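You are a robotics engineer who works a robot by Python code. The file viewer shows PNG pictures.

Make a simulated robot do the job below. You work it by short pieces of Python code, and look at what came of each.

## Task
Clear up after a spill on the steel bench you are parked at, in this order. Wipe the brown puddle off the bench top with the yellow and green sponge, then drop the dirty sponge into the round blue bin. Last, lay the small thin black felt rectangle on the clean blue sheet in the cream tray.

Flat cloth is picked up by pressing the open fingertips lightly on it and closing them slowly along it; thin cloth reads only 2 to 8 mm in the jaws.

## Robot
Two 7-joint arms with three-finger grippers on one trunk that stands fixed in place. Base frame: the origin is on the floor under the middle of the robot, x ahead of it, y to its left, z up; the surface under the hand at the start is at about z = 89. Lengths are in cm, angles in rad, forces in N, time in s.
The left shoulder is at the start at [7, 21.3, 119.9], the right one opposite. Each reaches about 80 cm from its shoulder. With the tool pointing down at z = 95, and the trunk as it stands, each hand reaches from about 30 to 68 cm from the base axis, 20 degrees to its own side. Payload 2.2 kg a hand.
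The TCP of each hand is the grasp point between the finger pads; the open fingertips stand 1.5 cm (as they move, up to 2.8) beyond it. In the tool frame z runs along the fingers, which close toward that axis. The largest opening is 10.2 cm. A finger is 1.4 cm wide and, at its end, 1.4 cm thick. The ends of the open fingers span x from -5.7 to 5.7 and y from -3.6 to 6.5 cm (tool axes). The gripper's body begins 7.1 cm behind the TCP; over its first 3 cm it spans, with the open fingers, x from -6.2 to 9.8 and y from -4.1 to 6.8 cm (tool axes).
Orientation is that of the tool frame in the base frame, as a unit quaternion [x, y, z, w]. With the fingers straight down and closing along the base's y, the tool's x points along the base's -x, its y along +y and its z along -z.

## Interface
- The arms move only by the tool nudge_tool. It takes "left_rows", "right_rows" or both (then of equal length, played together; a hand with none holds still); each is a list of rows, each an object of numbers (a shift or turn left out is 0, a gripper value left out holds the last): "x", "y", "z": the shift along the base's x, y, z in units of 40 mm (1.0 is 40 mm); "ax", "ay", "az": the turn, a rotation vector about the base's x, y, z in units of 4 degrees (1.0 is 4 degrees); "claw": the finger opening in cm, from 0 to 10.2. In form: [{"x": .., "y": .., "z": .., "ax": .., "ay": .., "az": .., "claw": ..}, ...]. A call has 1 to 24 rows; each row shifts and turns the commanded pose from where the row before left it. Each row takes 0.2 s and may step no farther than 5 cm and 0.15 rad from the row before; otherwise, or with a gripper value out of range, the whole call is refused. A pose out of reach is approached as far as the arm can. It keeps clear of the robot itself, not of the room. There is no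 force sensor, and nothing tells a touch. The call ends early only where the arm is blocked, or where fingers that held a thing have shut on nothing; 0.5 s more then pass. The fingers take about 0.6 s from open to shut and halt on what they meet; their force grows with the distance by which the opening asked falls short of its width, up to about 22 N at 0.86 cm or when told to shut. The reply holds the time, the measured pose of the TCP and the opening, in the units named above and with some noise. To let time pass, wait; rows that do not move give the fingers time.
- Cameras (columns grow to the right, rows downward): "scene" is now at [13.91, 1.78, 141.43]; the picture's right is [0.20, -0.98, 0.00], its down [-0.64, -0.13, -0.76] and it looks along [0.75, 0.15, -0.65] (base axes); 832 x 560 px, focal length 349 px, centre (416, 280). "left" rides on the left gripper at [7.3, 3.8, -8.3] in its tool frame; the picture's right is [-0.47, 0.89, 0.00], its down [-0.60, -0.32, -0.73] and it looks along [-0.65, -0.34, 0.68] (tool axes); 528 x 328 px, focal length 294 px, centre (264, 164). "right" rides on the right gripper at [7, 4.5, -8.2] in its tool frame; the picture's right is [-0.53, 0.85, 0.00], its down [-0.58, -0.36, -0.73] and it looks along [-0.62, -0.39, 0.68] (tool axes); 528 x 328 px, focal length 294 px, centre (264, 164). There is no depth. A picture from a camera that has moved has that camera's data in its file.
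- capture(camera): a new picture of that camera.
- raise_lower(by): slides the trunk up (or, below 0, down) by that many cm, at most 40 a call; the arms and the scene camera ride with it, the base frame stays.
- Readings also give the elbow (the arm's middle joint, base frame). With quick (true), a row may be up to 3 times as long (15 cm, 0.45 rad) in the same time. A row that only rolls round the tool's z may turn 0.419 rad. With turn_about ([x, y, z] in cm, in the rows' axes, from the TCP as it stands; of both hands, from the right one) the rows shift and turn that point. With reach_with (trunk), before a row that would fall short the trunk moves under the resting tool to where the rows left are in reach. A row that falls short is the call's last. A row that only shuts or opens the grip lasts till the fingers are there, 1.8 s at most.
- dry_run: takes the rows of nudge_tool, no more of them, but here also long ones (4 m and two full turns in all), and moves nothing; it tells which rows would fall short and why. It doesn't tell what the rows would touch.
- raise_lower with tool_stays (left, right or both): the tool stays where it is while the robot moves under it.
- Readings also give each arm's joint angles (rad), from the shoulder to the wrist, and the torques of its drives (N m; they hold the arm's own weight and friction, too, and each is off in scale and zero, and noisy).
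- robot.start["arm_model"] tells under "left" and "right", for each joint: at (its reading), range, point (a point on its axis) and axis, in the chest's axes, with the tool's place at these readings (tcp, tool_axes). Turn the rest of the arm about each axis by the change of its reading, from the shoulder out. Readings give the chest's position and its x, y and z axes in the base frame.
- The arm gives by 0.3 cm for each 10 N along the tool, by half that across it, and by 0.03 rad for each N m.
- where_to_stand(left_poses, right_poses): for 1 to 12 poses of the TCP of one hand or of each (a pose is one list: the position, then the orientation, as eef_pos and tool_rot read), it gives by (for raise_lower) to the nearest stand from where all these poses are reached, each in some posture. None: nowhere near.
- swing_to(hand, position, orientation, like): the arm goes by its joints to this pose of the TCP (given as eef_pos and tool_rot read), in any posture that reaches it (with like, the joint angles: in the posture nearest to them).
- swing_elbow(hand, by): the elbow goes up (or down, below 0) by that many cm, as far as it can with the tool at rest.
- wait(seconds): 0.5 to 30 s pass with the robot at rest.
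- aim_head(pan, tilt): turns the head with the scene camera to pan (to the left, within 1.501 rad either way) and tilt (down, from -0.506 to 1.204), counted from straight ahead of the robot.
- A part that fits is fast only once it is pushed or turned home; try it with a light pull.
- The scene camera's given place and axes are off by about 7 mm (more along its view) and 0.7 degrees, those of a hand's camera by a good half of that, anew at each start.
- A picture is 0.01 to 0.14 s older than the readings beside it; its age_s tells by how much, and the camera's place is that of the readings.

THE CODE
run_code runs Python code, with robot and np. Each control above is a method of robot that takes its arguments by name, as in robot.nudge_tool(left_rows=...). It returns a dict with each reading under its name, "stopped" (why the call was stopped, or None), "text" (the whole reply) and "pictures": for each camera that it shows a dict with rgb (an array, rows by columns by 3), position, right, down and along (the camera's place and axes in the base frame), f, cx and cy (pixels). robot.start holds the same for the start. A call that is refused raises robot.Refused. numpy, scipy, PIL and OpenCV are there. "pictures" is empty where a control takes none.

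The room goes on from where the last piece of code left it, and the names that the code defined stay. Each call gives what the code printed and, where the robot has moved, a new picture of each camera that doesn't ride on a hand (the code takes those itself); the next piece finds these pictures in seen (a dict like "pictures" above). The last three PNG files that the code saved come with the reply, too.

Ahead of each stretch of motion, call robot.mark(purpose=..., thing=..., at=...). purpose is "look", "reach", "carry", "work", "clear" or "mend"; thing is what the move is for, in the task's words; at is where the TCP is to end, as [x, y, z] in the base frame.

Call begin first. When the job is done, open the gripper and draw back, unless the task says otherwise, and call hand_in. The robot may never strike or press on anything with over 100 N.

Request:
begin()

```text
The code runs in /workdir/runs/start0.
t: 0.0
left_eef_pos: [36.89, 18.67, 136.99]
left_tool_rot: [0.001, 1.0, -0.001, -0.002]
left_opening: 9.98
left_joint angles: [2.751, 0.538, -2.028, 1.351, 2.491, -2.011, 0.787]
left_joint torques: [8.86, -2.42, 3.68, -4.03, -0.05, -0.05, 0.01]
left_elbow: [18.43, 34.47, 144.49]
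right_eef_pos: [34.45, -6.07, 139.22]
right_tool_rot: [-0.001, 1.0, 0.001, 0.001]
right_opening: 9.98
right_joint angles: [2.688, 0.25, -1.82, 1.185, 2.583, -2.011, 1.033]
right_joint torques: [9.39, 0.75, 2.83, -4.43, 0.07, 0.05, -0.02]
right_elbow: [20.77, -26.26, 146.55]
trunk travel left (down, up): [-73.6, 20.4]
chest position: [-0.03, 0.04, 119.84]
chest axes: [[1.0, 0.0, 0.0], [0.0, 1.0, 0.0], [0.0, 0.0, 1.0]]
head pan, tilt: [0.197, 0.705]
at 0 s; pictures: scene
```

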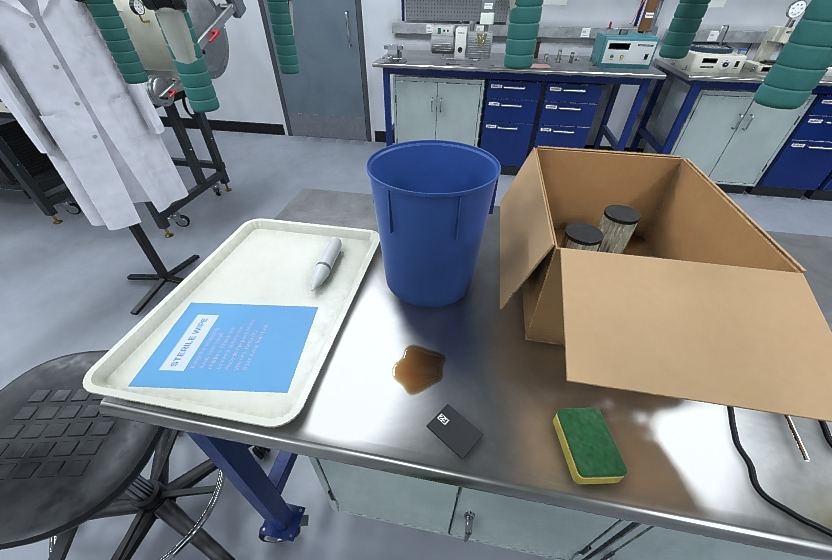

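```python
import numpy as np, cv2
from PIL import Image
print(robot.start.keys())
print(robot.start['arm_model'])
P={}
for c in ['scene','left','right']:
    r=robot.capture(camera=c)
    p=r['pictures'][c]; P[c]=p
    print(c,{k:v for k,v in p.items() if k!='rgb'})
    im=Image.fromarray(p['rgb']); im=im.resize((im.width*2,im.height*2),Image.LANCZOS); im.save(f'{c}0.png')
print(r['text'])
```

```text
dict_keys(['stopped', 'text', 't', 'left_eef_pos', 'left_tool_rot', 'left_opening', 'left_joint angles', 'left_joint torques', 'left_elbow', 'right_eef_pos', 'right_tool_rot', 'right_opening', 'right_joint angles', 'right_joint torques', 'right_elbow', 'trunk travel left (down, up)', 'chest position', 'chest axes', 'head pan, tilt', 'pictures', 'arm_model'])
{'left': {'at': [2.75046, 0.53843, -2.02737, 1.35054, 2.49076, -2.0101, 0.78627], 'range': [[-1.15192, 2.96706], [-0.40143, 2.56563], [-2.56563, 2.56563], [0.03491, 2.51327], [-2.86234, 2.86234], [-2.00713, 2.00713], [-3.00197, 3.00197]], 'point': [[7.0, 14.62, 0.0], [7.0, 21.33, 0.0], [9.96, 25.97, 7.18], [18.55, 34.58, 24.68], [24.8, 30.8, 30.52], [36.93, 18.69, 38.56], [36.91, 18.68, 33.06]], 'axis': [[0.0, -1.0, 0.0], [-0.9245, 0.0, 0.3812], [-0.3273, -0.5128, -0.7937], [0.7436, 0.3786, -0.5512], [-0.6405, 0.6399, -0.4246], [-0.7079, -0.7063, 0.0034], [0.0029, 0.0019, 1.0]], 'slides': [False, False, False, False, False, False, False], 'tcp': [36.87, 18.65, 17.21], 'tool_axes': [[-1.0, 0.0002, 0.0029], [0.0002, 1.0, -0.0019], [-0.0029, -0.0019, -1.0]]}, 'right': {'at': [2.68798, 0.24976, -1.81985, 1.18508, 2.58274, -2.00992, 1.03411], 'range': [[-1.15192, 2.96706], [-0.40143, 2.56563], [-2.56563, 2.56563], [0.03491, 2.51327], [-2.86234, 2.86234], [-2.00713, 2.00713], [-3.00197, 3.00197]], 'point': [[7.0, -14.62, 0.0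], [7.0, -21.33, 0.0], [10.84, -23.56, 7.88], [20.75, -26.09, 26.58], [25.64, -20.84, 32.58], [34.39, -6.13, 40.67], [34.4, -6.12, 35.17]], 'axis': [[0.0, -1.0, 0.0], [0.8989, 0.0, -0.4382], [0.4246, -0.2472, 0.871], [-0.8444, 0.2388, 0.4795], [0.4623, 0.777, 0.4272], [0.8594, -0.5113, -0.0001], [0.001, 0.0019, -1.0]], 'slides': [False, False, False, False, False, False, False], 'tcp': [34.41, -6.09, 19.32], 'tool_axes': [[-1.0, 0.0, -0.001], [0.0, 1.0, 0.0019], [0.001, 0.0019, -1.0]]}}
scene {'position': array([ 13.91,   1.78, 141.43]), 'right': array([ 0.1963, -0.9805,  0.    ]), 'down': array([-0.6361, -0.1274, -0.761 ]), 'along': array([ 0.7462,  0.1494, -0.6488]), 'f': 348.6, 'cx': 416.0, 'cy': 280.0, 'age_s': 0.094}
left {'position': array([ 29.64,  22.51, 145.38]), 'right': array([ 0.4648,  0.8855, -0.0023]), 'down': array([ 0.6059, -0.3161,  0.7301]), 'along': array([ 0.6457, -0.3407, -0.6833]), 'f': 293.6, 'cx': 264.0, 'cy': 164.0, 'age_s': 0.093}
right {'position': array([ 27.19,  -1.52, 147.6 ]), 'right': array([0.5351, 0.8447, 0.0021]), 'down': array([ 0.5757, -0.3665,  0.731 ]), 'along': array([ 0.6183, -0.39  , -0.6823]), 'f': 293.6, 'cx': 264.0, 'cy': 164.0, 'age_s': 0.088}
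taken
at 0 s; pictures: scene0.png, left0.png, right0.png
```

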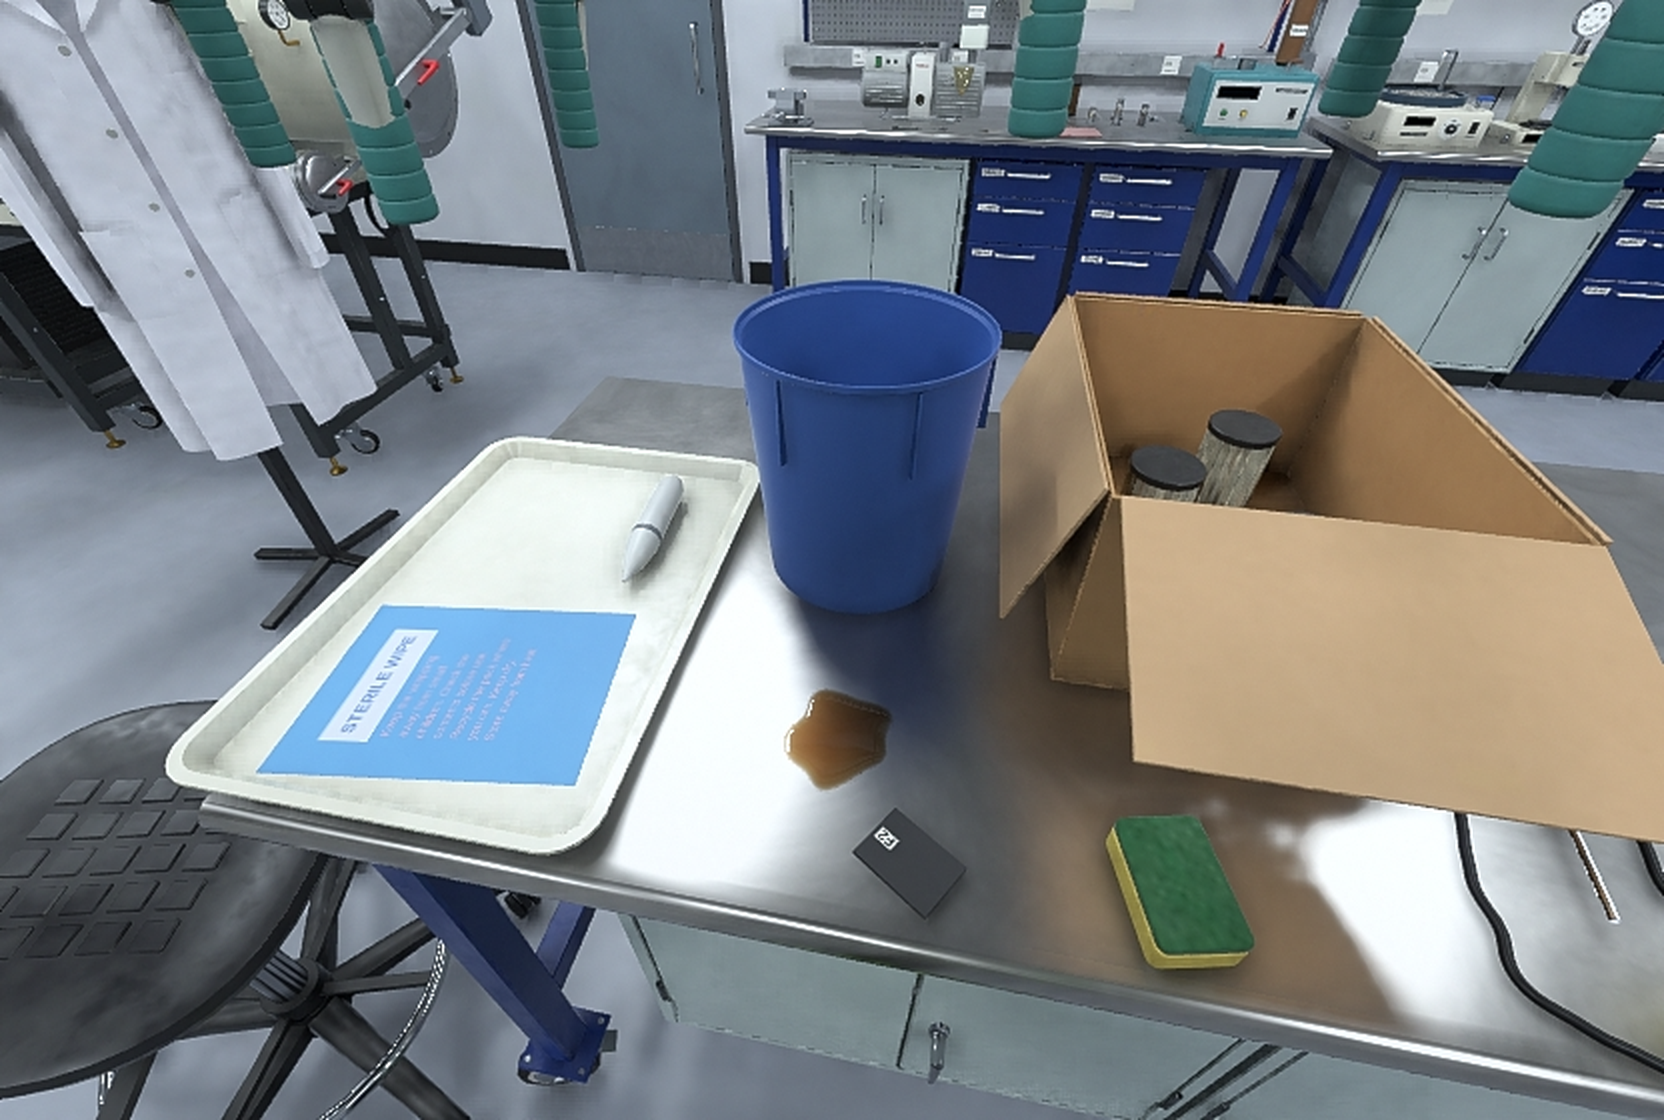

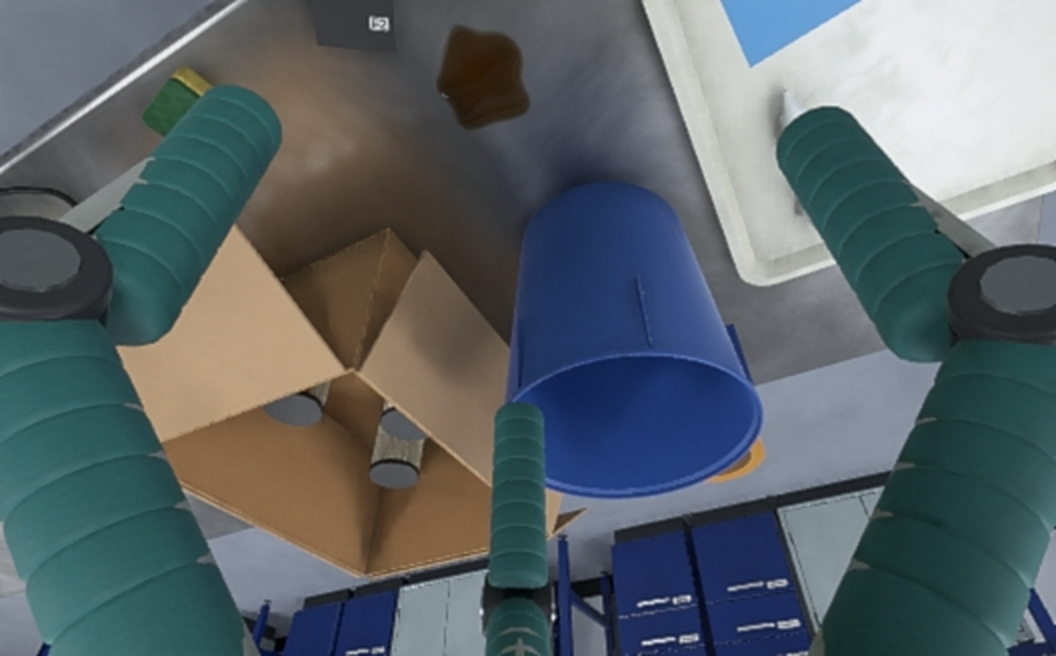

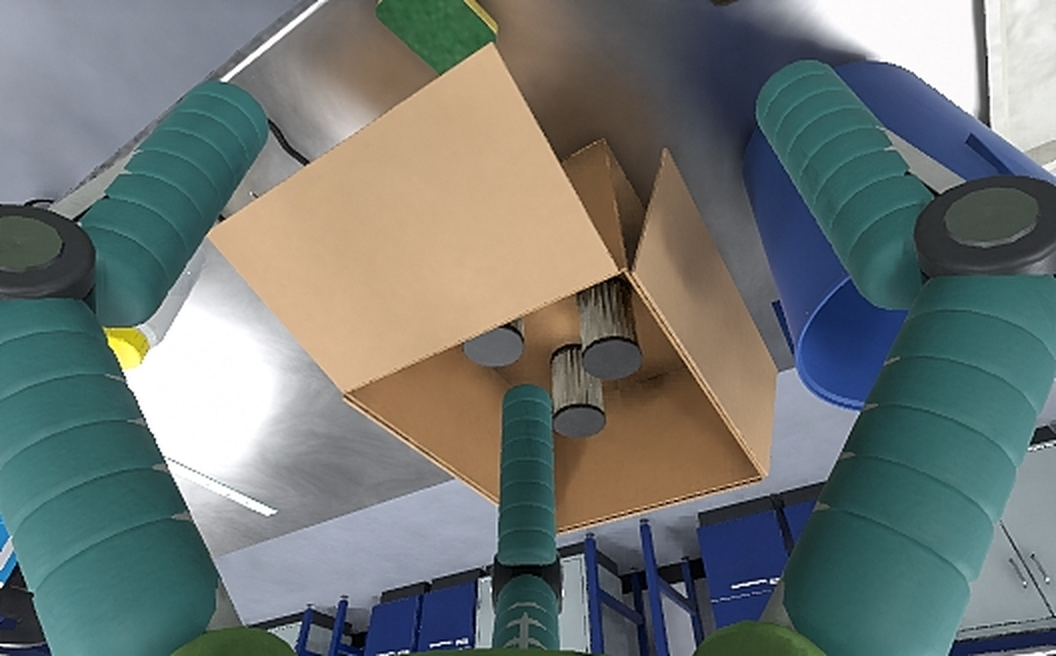

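```python
def ray(p,u,v):
    d=np.array(p['along'])+np.array(p['right'])*(u-p['cx'])/p['f']+np.array(p['down'])*(v-p['cy'])/p['f']
    return np.array(p['position'],float),d/np.linalg.norm(d)
def onz(p,u,v,z):
    o,d=ray(p,u,v); return o+d*(z-o[2])/d[2]
def proj(p,X):
    X=np.array(X,float)-p['position']; z=X@p['along']
    return np.array([p['cx']+p['f']*(X@p['right'])/z,p['cy']+p['f']*(X@p['down'])/z]).T
def tri(obs):
    A=np.zeros((3,3));b=np.zeros(3);R=[]
    for p,u,v in obs:
        o,d=ray(p,u,v);M=np.eye(3)-np.outer(d,d);A+=M;b+=M@o;R.append((o,M))
    X=np.linalg.solve(A,b)
    return X.round(2),[round(float(np.linalg.norm(M@(X-o))),2) for o,M in R]
def crop(p,u0,v0,u1,v1,s,name):
    im=Image.fromarray(p['rgb'][v0:v1,u0:u1]); im=im.resize((im.width*s,im.height*s),Image.BICUBIC); im.save(name)
np.set_printoptions(precision=2,suppress=True)
S,L,R=P['scene'],P['left'],P['right']
print('flap near-left corner',tri([(S,567,380),(L,118,112.5),(R,247,21.5)]))
print('box top near-left',tri([(S,557,248.5),(L,176.5,185.5),(R,312.5,136)]))
print('box bottom near-left',tri([(S,526,339.5),(L,194,114.5),(R,302,70)]))
print('left flap corner',tri([(S,501,308.5),(L,212.5,125),(R,333,74.5)]))
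print('box top near-right',tri([(S,805,272.5),(R,172,198)]))
print('sheet corner',tri([(S,318,307.5),(L,375.5,33.5)]))
print('pen tip',tri([(S,312,290.5),(L,392,45)]))
print('felt tag',tri([(S,443,419),(L,189.5,12)]))
print('felt far corner',tri([(S,448,404.5),(L,197.5,26)]))
print('felt right corner',tri([(S,482.5,434.5),(L,158.5,22)]))
print('puddle',tri([(S,419,369),(L,242,38)]))
crop(S,380,330,510,470,7,'a.png'); crop(S,530,385,650,505,8,'b.png'); crop(L,50,0,290,80,5,'c.png')
```

```text
flap near-left corner (array([ 41.74, -11.84, 105.68]), [1.03, 2.82, 2.05])
box top near-left (array([ 58.81, -11.01, 111.76]), [0.78, 0.25, 0.94])
box bottom near-left (array([ 58.15, -10.58,  91.95]), [0.84, 0.17, 0.95])
left flap corner (array([58.73, -5.05, 98.17]), [0.79, 0.19, 0.94])
box top near-right (array([ 55.49, -38.9 , 114.78]), [0.62, 0.62])
sheet corner (array([57.76, 29.74, 93.39]), [0.41, 0.41])
pen tip (array([59.87, 31.51, 95.65]), [0.37, 0.37])
felt tag (array([40.05,  2.79, 92.84]), [0.25, 0.25])
felt far corner (array([42.67,  2.4 , 92.46]), [0.2, 0.2])
felt right corner (array([38.89, -3.01, 92.76]), [0.24, 0.24])
puddle (array([48.32,  8.07, 92.05]), [0.12, 0.12])
at 0 s; pictures: a.png, b.png, c.png
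```

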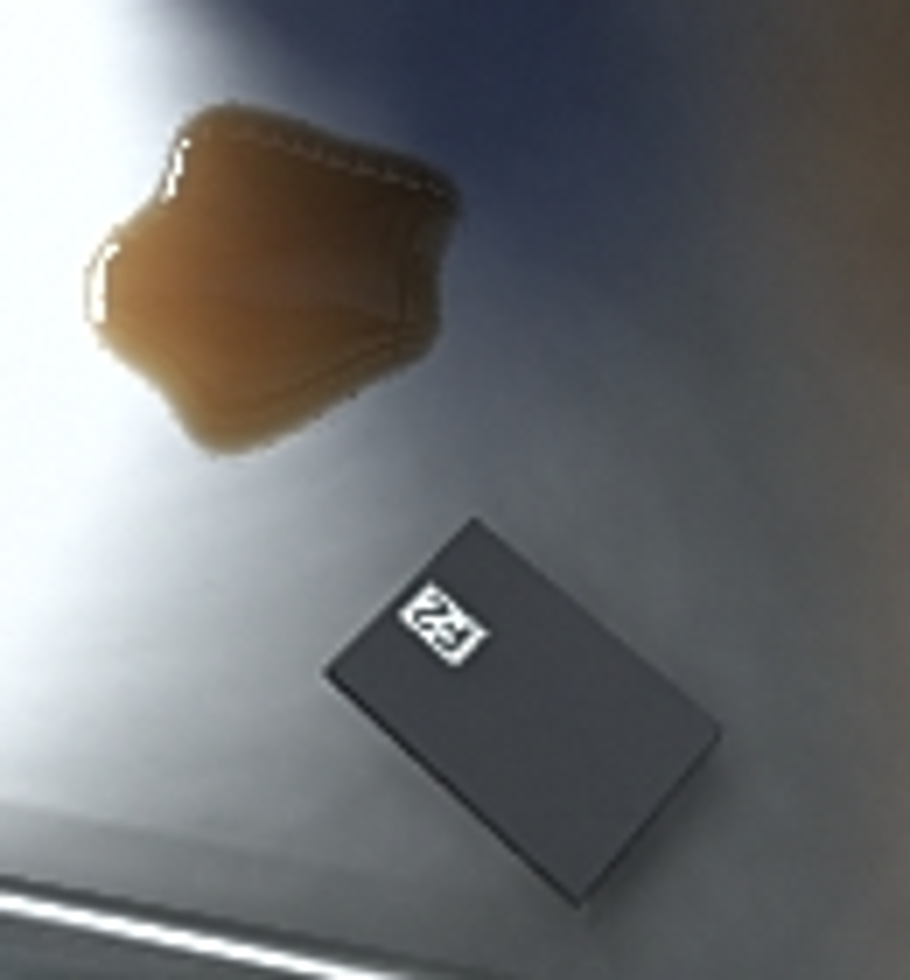

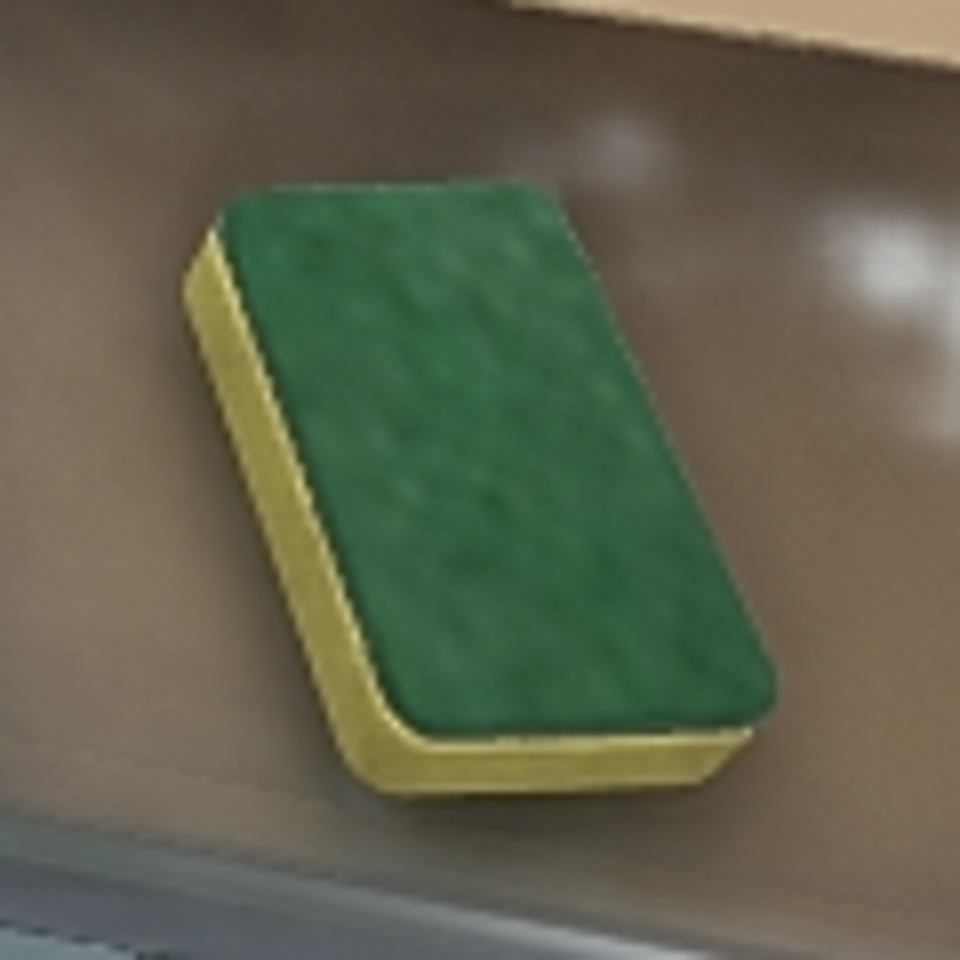

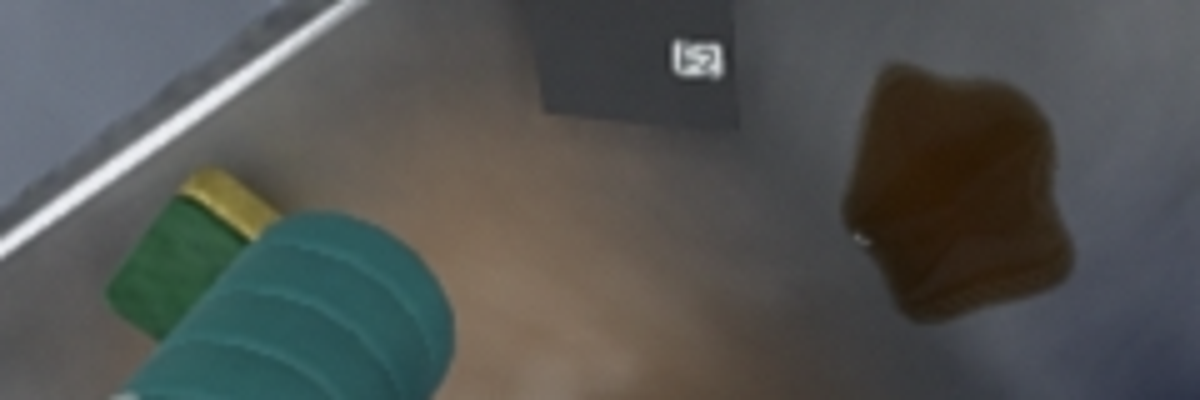

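```python
print('flap near-left corner',tri([(S,567,380),(R,247,21.5)]))
for z in (89,90.5,92):
    print('z',z)
    c=[(530+225/8,385+190/8),(530+548/8,385+178/8),(530+795/8,385+722/8),(530+400/8,385+738/8)]
    print(' sponge',[onz(S,u,v,z+3) for u,v in c])
    c=[(380+474/7,330+517/7),(380+722/7,330+733/7),(380+578/7,330+905/7),(380+325/7,330+670/7)]
    print(' felt',[onz(S,u,v,z+.3) for u,v in c])
    c=[(380+215/7,330+103/7),(380+458/7,330+190/7),(380+435/7,330+345/7),(380+225/7,330+455/7),(380+87/7,330+300/7)]
    print(' puddle',[onz(S,u,v,z) for u,v in c])
    print(' sheet',[onz(S,u,v,z+.5) for u,v in [(191,302.5),(318,307.5),(288,392.5),(129,386)]])
    print(' edge',[onz(S,u,v,z) for u,v in [(300,440),(500,487),(800,540)]])
def avg(c,n=6):
    ps=[robot.capture(camera=c)['pictures'][c] for i in range(n)]
    q=dict(ps[0]); q['rgb']=np.mean([p['rgb'] for p in ps],0).round().astype(np.uint8)
    for k in ['position','right','down','along']: q[k]=np.mean([p[k] for p in ps],0)
    return q
S,L,R=avg('scene'),avg('left'),avg('right')
S0,L0,R0=S,L,R
print(L['position'],R['position'])
crop(R,150,0,400,160,6,'a.png'); crop(S,480,130,832,420,4,'b.png'); crop(L,130,0,440,170,5,'c.png')
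```

```text
flap near-left corner (array([ 39.17, -11.  , 107.58]), [0.59, 0.59])
z 89
 sponge [array([ 45.34, -14.03,  92.  ]), array([ 46.81, -20.11,  92.  ]), array([ 37.36, -22.23,  92.  ]), array([ 35.83, -15.8 ,  92.  ])]
 felt [array([44.42,  2.63, 89.3 ]), array([40.42, -3.29, 89.3 ]), array([36.23, -0.58, 89.3 ]), array([40.12,  5.38, 89.3 ])]
 puddle [array([55.39, 11.11, 89.  ]), array([53.82,  4.25, 89.  ]), array([49.03,  4.18, 89.  ]), array([45.03,  8.67, 89.  ]), array([48.61, 12.97, 89.  ])]
 sheet [array([56.95, 59.37, 89.5 ]), array([60.86, 32.18, 89.5 ]), array([41.13, 28.97, 89.5 ]), array([36.99, 55.93, 89.5 ])]
 edge [array([34.34, 23.7 , 89.  ]), array([33.72, -5.96, 89.  ]), array([ 34.94, -42.43,  89.  ])]
z 90.5
 sponge [array([ 44.39, -13.55,  93.5 ]), array([ 45.81, -19.45,  93.5 ]), array([ 36.65, -21.5 ,  93.5 ]), array([ 35.16, -15.27,  93.5 ])]
 felt [array([43.55,  2.6 , 90.8 ]), array([39.66, -3.15, 90.8 ]), array([35.58, -0.51, 90.8 ]), array([39.37,  5.28, 90.8 ])]
 puddle [array([54.21, 10.84, 90.5 ]), array([52.67,  4.18, 90.5 ]), array([48.02,  4.11, 90.5 ]), array([44.14,  8.47, 90.5 ]), array([47.61, 12.65, 90.5 ])]
 sheet [array([55.71, 57.71, 91.  ]), array([59.5, 31.3, 91. ]), array([40.35, 28.19, 91.  ]), array([36.32, 54.37, 91.  ])]
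 edge [array([33.76, 23.07, 90.5 ]), array([33.15, -5.74, 90.5 ]), array([ 34.34, -41.17,  90.5 ])]
z 92
 sponge [array([ 43.43, -13.07,  95.  ]), array([ 44.82, -18.79,  95.  ]), array([ 35.94, -20.77,  95.  ]), array([ 34.5 , -14.74,  95.  ])]
 felt [array([42.67,  2.58, 92.3 ]), array([38.89, -3.  , 92.3 ]), array([34.94, -0.45, 92.3 ]), array([38.61,  5.17, 92.3 ])]
 puddle [array([53.02, 10.58, 92.  ]), array([51.53,  4.1 , 92.  ]), array([47.02,  4.04, 92.  ]), array([43.25,  8.27, 92.  ]), array([46.62, 12.33, 92.  ])]
 sheet [array([54.46, 56.05, 92.5 ]), array([58.15, 30.43, 92.5 ]), array([39.56, 27.4 , 92.5 ]), array([35.65, 52.81, 92.5 ])]
 edge [array([33.17, 22.44, 92.  ]), array([32.58, -5.52, 92.  ]), array([ 33.74, -39.9 ,  92.  ])]
[ 29.64  22.51 145.38] [ 27.19  -1.52 147.6 ]
at 0 s; pictures: a.png, b.png, c.png
```

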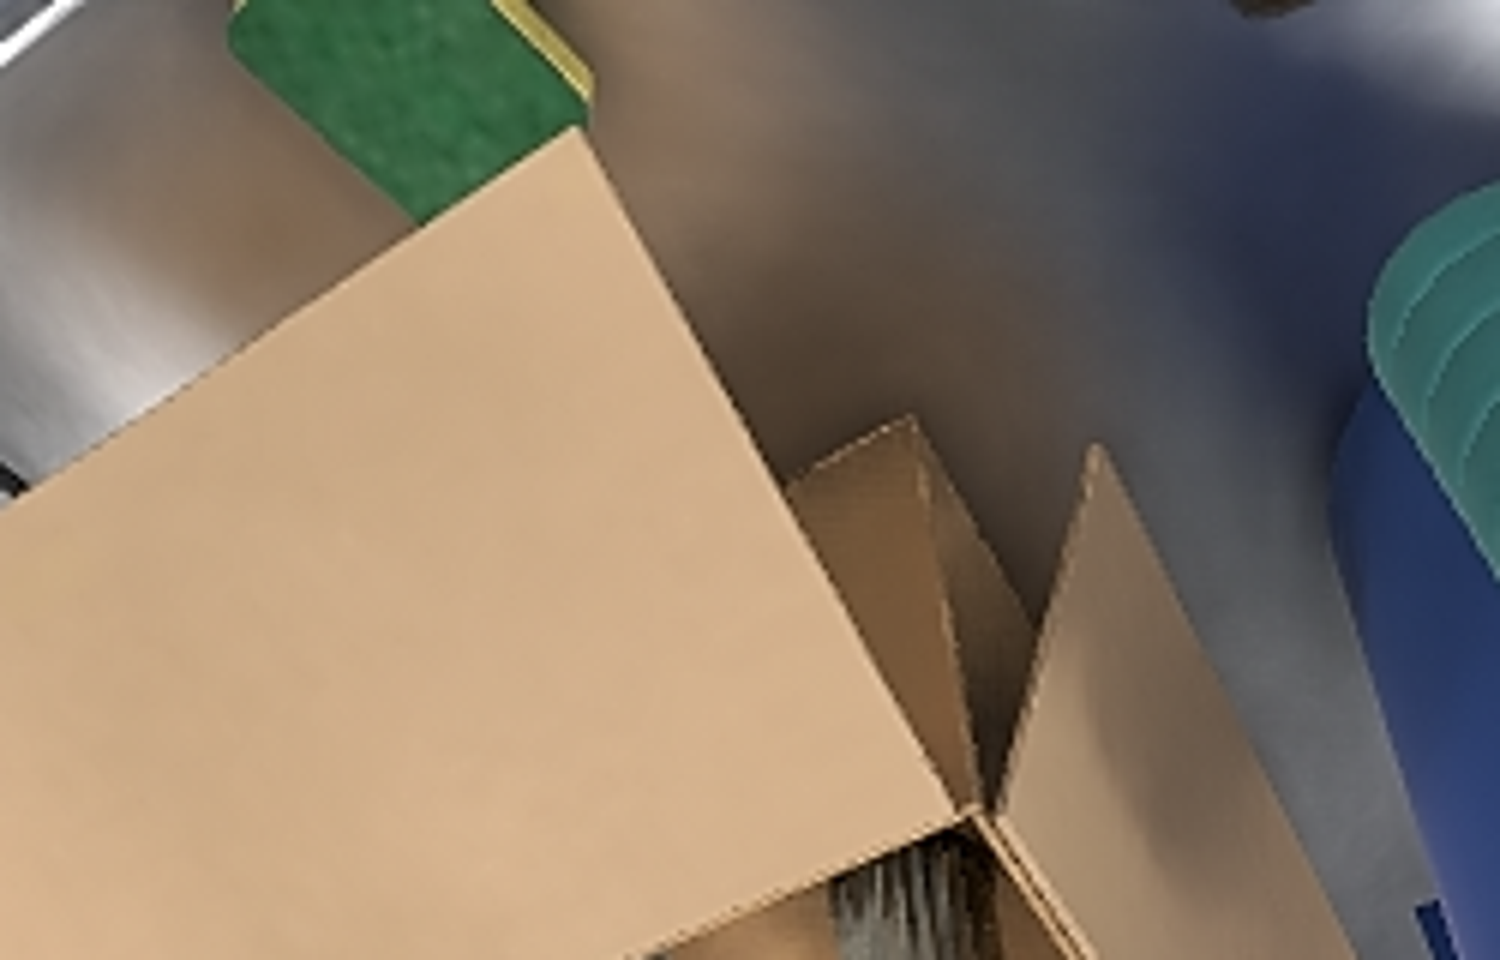

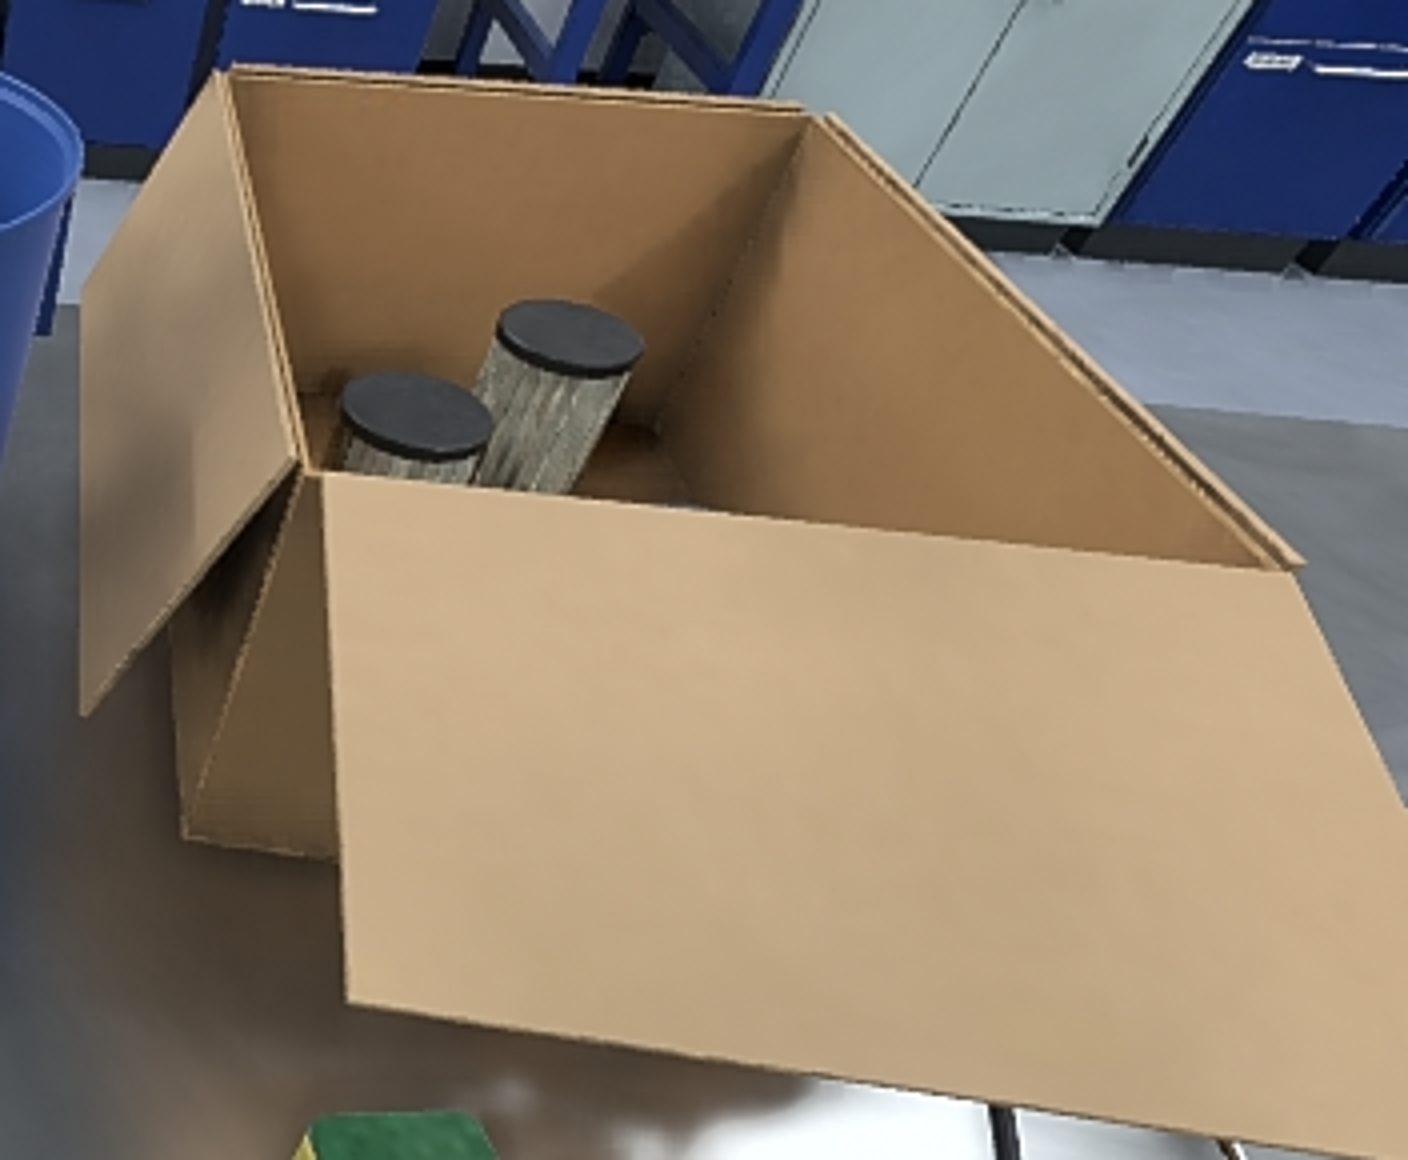

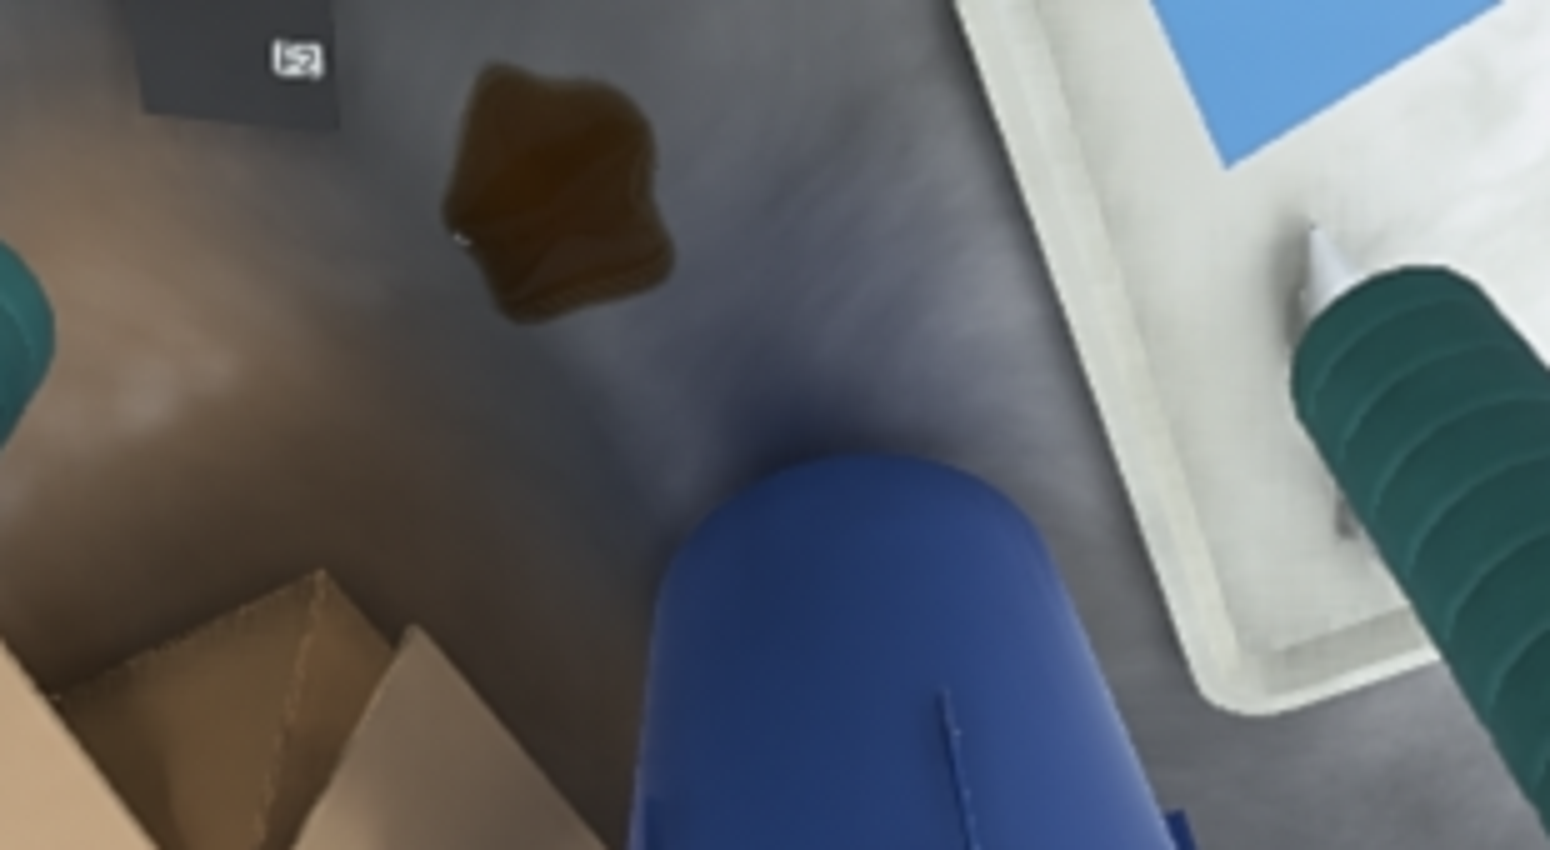

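```python
crop(S,360,0,832,210,4,'a.png'); crop(L,60,160,460,328,4,'b.png'); crop(R,90,100,450,328,4,'c.png')
```

```text
at 0 s; pictures: a.png, b.png, c.png
```

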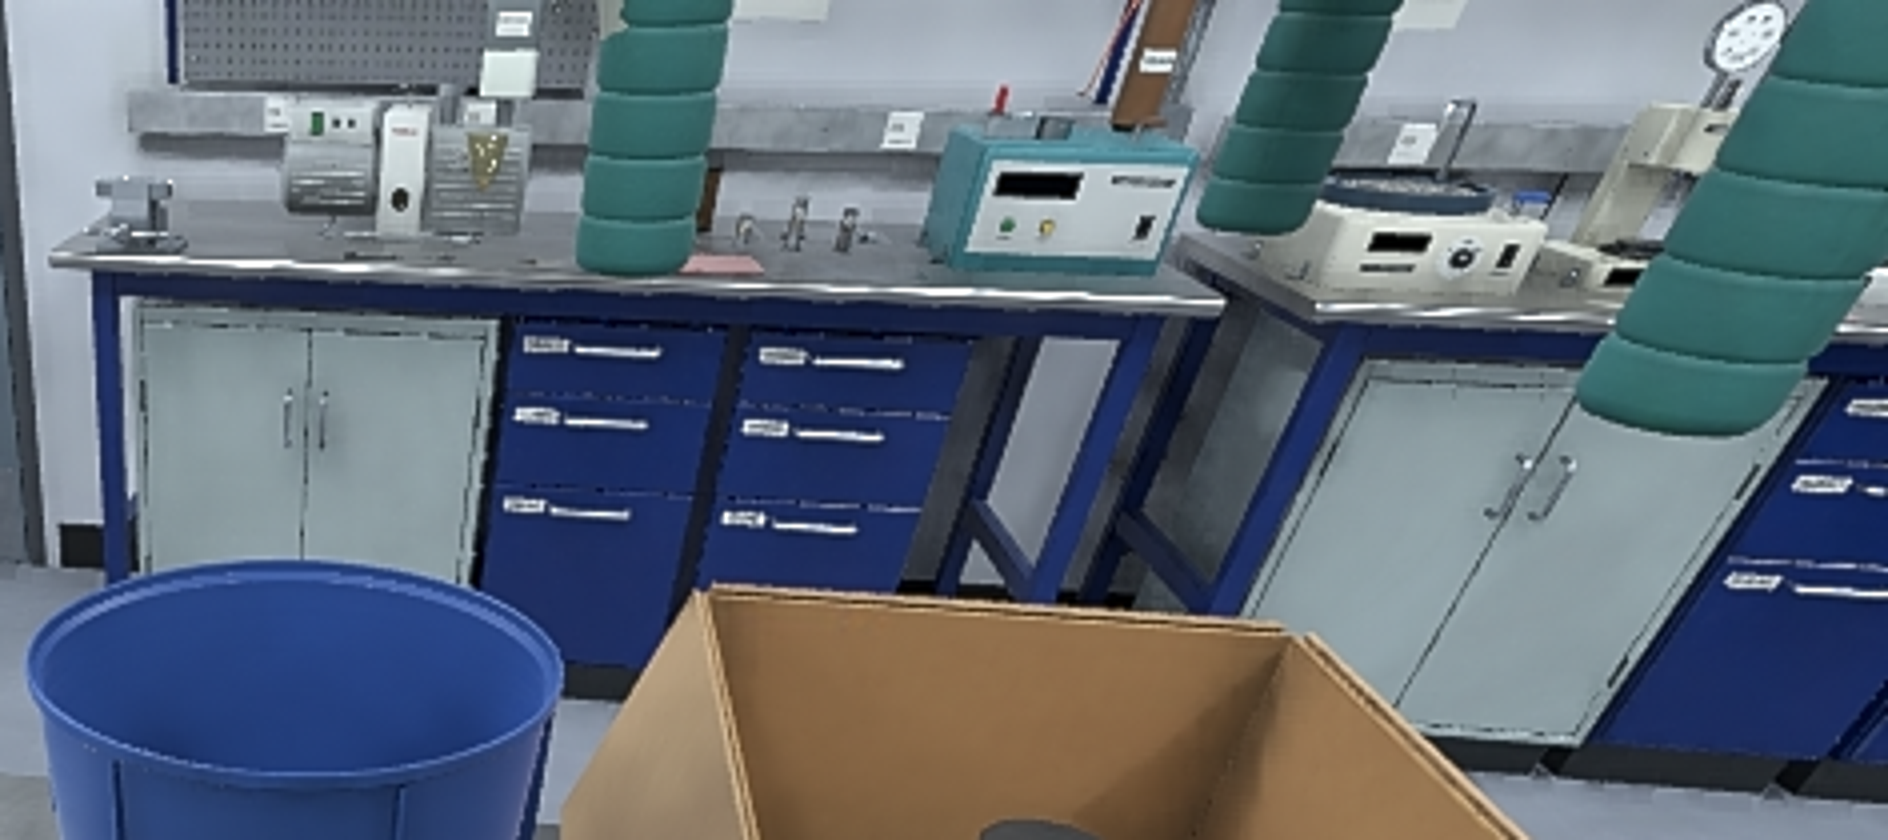

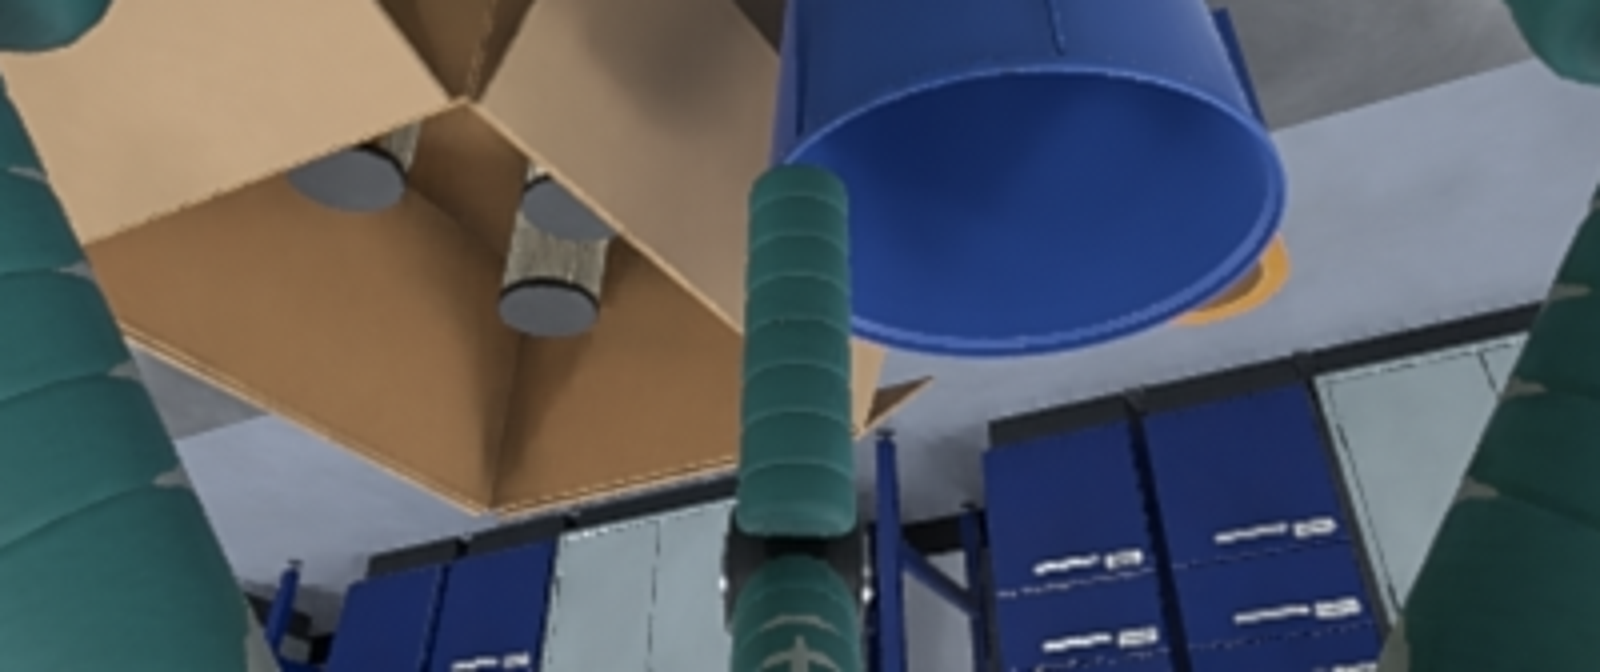

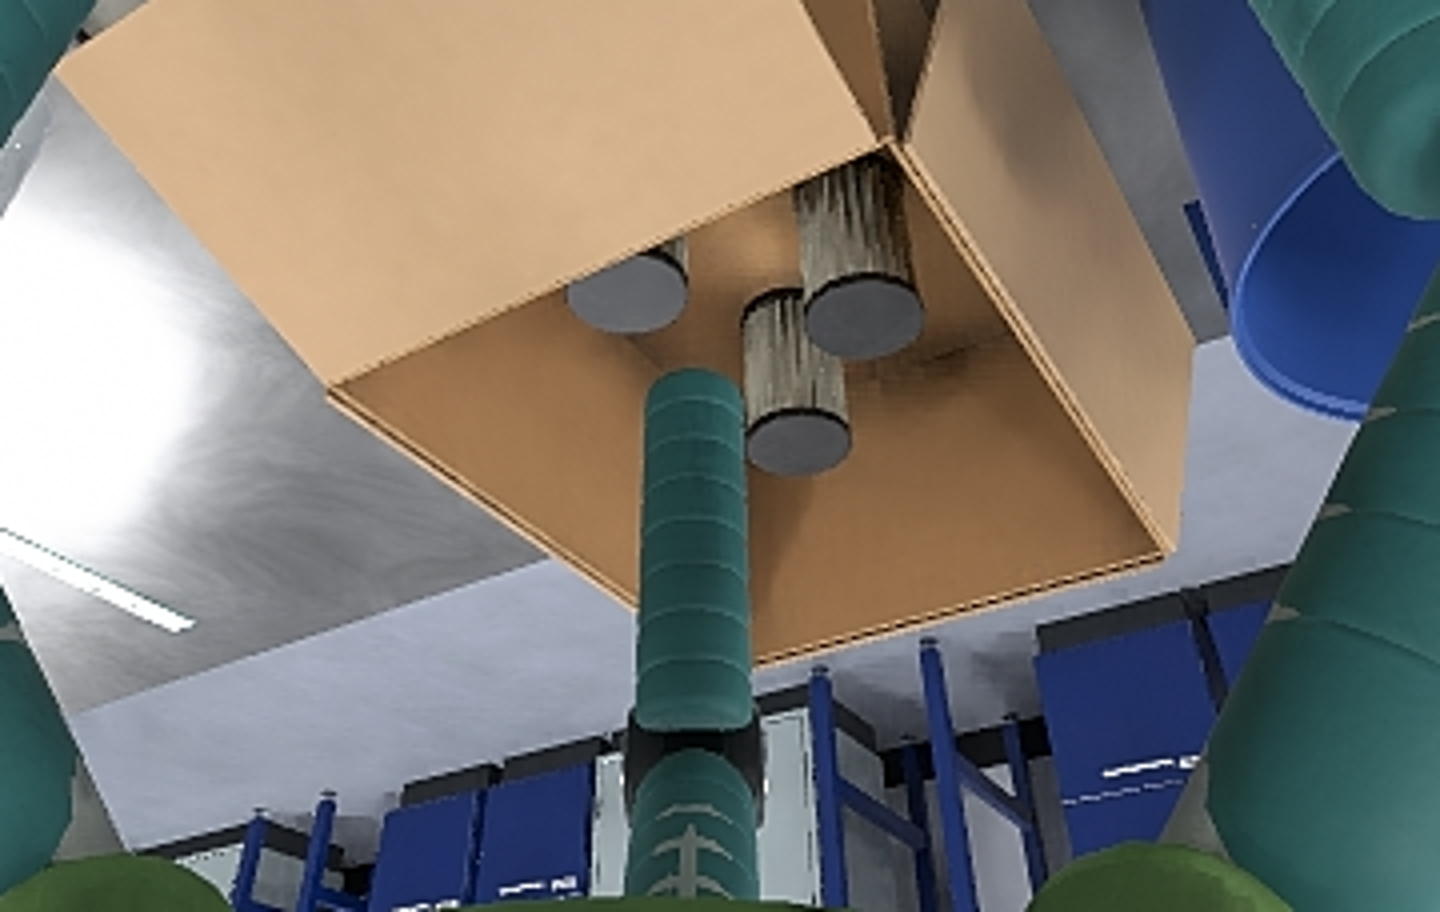

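```python
from scipy.optimize import least_squares
from scipy.spatial.transform import Rotation as Rot
V={'S0':('scene',S0),'L0':('left',L0),'R0':('right',R0)}
Sa=lambda u,v:('S0',360+u/4,v/4); Sb=lambda u,v:('S0',480+u/4,130+v/4); Sf=lambda u,v:('S0',380+u/7,330+v/7)
Lb=lambda u,v:('L0',60+u/4,160+v/4); Lc=lambda u,v:('L0',130+u/5,v/5)
Rc=lambda u,v:('R0',90+u/4,100+v/4); Ra=lambda u,v:('R0',150+u/6,v/6)
OBS={'lA':[Sa(524,505),Lb(1315,527)],'lA2':[Sa(536,415),Lb(1338,607)],'lB':[Sa(743,519),Lb(1123,559)],
'hB':[Sa(857,530),Lb(1035,568),Rc(1103,774)],'lB2':[Sa(765,428),Lb(1137,636)],'lC':[Sa(1754,581),Lb(515,660),Rc(564,883)],
'cab':[Sa(1580,745),Lb(560,535),Rc(597,756)],'jar1':[Sb(570,333),Lb(549,311),Rc(799,445)],'jar2':[Sb(416,410),Rc(864,318)],
'jar3':[Lb(347,178),Rc(627,293)],'bfr':[Sa(1290,636),Lb(492,511)],'bfl':[Sa(708,594),Rc(1162,553)],
'hingeL':[Sb(323,474),Ra(957,815),Lb(449,99)],'hingeR':[Sb(1295,573),Rc(328,386)],'flapNL':[Sb(348,1000),Ra(577,125)],
'boxbot':[Sb(184,837),Ra(911,414),Lc(323,569)],'lflap':[Sb(84,716),Ra(1096,443),Lc(413,624)],'lflapfar':[Sb(83,290),Rc(1193,342)],
'sheet':[('S0',318,307.5),Lc(1226,169)],'feltF':[Sf(474,517),Lc(339,131)],'feltR':[Sf(722,733),Lc(143,112)],'tag':[Sf(444,624),Lc(298,59)]}
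def corr(cam,p,C):
    c=C[cam]; M=np.array([p['right'],p['down'],p['along']]).T
    M2=M@Rot.from_rotvec(c[3:6]).as_matrix()
    q=dict(p); q['position']=p['position']+M@c[:3]; q['right'],q['down'],q['along']=M2.T
    return q
CAMS=['scene','left','right']
def bundle(OBS,extra=None,sig=0.5,show=True):
    names=list(OBS)
    X0=[]
    for n in names:
        X=tri([(V[k][1],u,v) for k,u,v in OBS[n]])[0]
        k,u,v=OBS[n][0]; o,d=ray(V[k][1],u,v)
        if (X-o)@d<3: X=o+d*300
        X0.append(X)
    def un(x): return {c:x[6*i:6*i+6] for i,c in enumerate(CAMS)},dict(zip(names,x[18:].reshape(-1,3)))
    def f(x):
        C,X=un(x); Q={k:corr(c,p,C) for k,(c,p) in V.items()}; r=[]
        for n in names:
            for k,u,v in OBS[n]: r+=list((proj(Q[k],X[n])-[u,v])/sig)
        for c in CAMS:
            s=1 if c=='scene' else .6
            r+=list(C[c][:3]/(s*np.array([.4,.4,.7])))+list(C[c][3:]/(s*np.radians(.5)))
        if extra: r+=extra(X,Q)
        return np.array(r)
    s=least_squares(f,np.r_[np.zeros(18),np.ravel(X0)],loss='soft_l1',f_scale=2,x_scale='jac')
    C,X=un(s.x); cov=np.linalg.pinv(s.jac.T@s.jac); sd=np.sqrt(np.diag(cov))[18:].reshape(-1,3)
    Q={k:corr(c,p,C) for k,(c,p) in V.items()}
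    if show:
        for c in CAMS: print(c,C[c][:3],np.degrees(C[c][3:]))
        for n,e in zip(names,sd): print(n,X[n],e,[ (proj(Q[k],X[n])-[u,v]).round(1).tolist() for k,u,v in OBS[n]])
        print('cost',s.cost)
    return C,X,Q
C,X,Q=bundle(OBS)
```

```text
scene [0.33 0.26 0.15] [-0.5   0.9   0.44]
left [-0.1  -0.17 -0.15] [0.01 0.06 0.21]
right [ 0.24  0.2  -0.13] [-0.06  0.19 -0.13]
lA [338.97  -6.27  43.18] [21.35  1.78  7.08] [[-0.0, 0.0], [-0.0, 0.0]]
lA2 [336.44  -6.05  61.77] [20.75  1.73  5.74] [[-0.1, 0.2], [-0.0, 0.2]]
lB [332.65 -51.61  45.1 ] [19.7   4.24  6.57] [[0.1, -0.1], [0.0, -0.2]]
hB [337.41 -75.89  42.71] [19.36  5.49  6.54] [[-0.0, 0.1], [0.1, 0.4], [-0.1, -0.3]]
lB2 [334.15 -51.87  62.3 ] [19.52  4.19  5.43] [[-0.0, 0.0], [-0.0, 0.0]]
lC [ 333.07 -239.85   45.03] [22.2  18.01  7.4 ] [[0.0, -0.1], [0.1, 0.0], [-0.1, -0.2]]
cab [ 334.25 -230.74    9.61] [22.81 17.79 10.14] [[-0.0, 0.1], [-0.1, -0.0], [0.1, 0.2]]
jar1 [ 90.02 -31.94 101.41] [1.37 0.94 0.99] [[0.1, -0.0], [-0.0, -0.3], [0.2, 0.1]]
jar2 [ 79.27 -21.69 101.95] [1.24 0.72 1.01] [[0.1, 0.0], [0.2, -0.0]]
jar3 [ 70.3  -33.03 101.35] [0.95 0.94 0.98] [[-0.1, -0.2], [0.1, 0.2]]
bfr [100.87 -43.98 110.47] [1.72 1.27 0.89] [[0.1, -0.1], [0.0, -0.2]]
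bfl [100.96 -12.11 110.51] [2.03 0.61 0.98] [[0.2, 0.0], [0.2, -0.0]]
hingeL [ 58.94 -12.15 111.07] [0.6  0.45 0.63] [[0.1, -0.1], [-0.2, -0.4], [0.2, 0.4]]
hingeR [ 58.85 -43.61 111.24] [0.78 1.09 0.77] [[-0.2, 0.0], [-0.3, 0.2]]
flapNL [ 39.82 -11.91 105.73] [0.38 0.44 0.75] [[0.2, 0.0], [0.2, -0.1]]
boxbot [ 59.15 -11.5   89.82] [0.66 0.49 1.04] [[-0.2, 0.3], [0.0, 0.1], [-0.1, 0.3]]
lflap [59.66 -5.79 96.41] [0.64 0.4  0.89] [[-0.3, 0.0], [-0.1, 0.3], [-0.2, -0.2]]
lflapfar [102.14  -6.06  95.02] [2.06 0.53 1.36] [[-0.1, -0.0], [-0.1, 0.0]]
sheet [59.98 30.09 89.81] [0.69 0.46 1.05] [[0.1, -0.1], [0.0, -0.2]]
feltF [43.31  1.49 89.98] [0.41 0.32 0.94] [[-0.1, 0.1], [-0.0, 0.2]]
feltR [39.35 -4.27 90.08] [0.37 0.37 0.95] [[0.2, -0.2], [0.1, -0.4]]
tag [40.55  1.84 90.22] [0.38 0.32 0.93] [[-0.1, 0.1], [-0.0, 0.1]]
cost 9.399555608619512
at 0 s; pictures: none, as the robot has not moved
```

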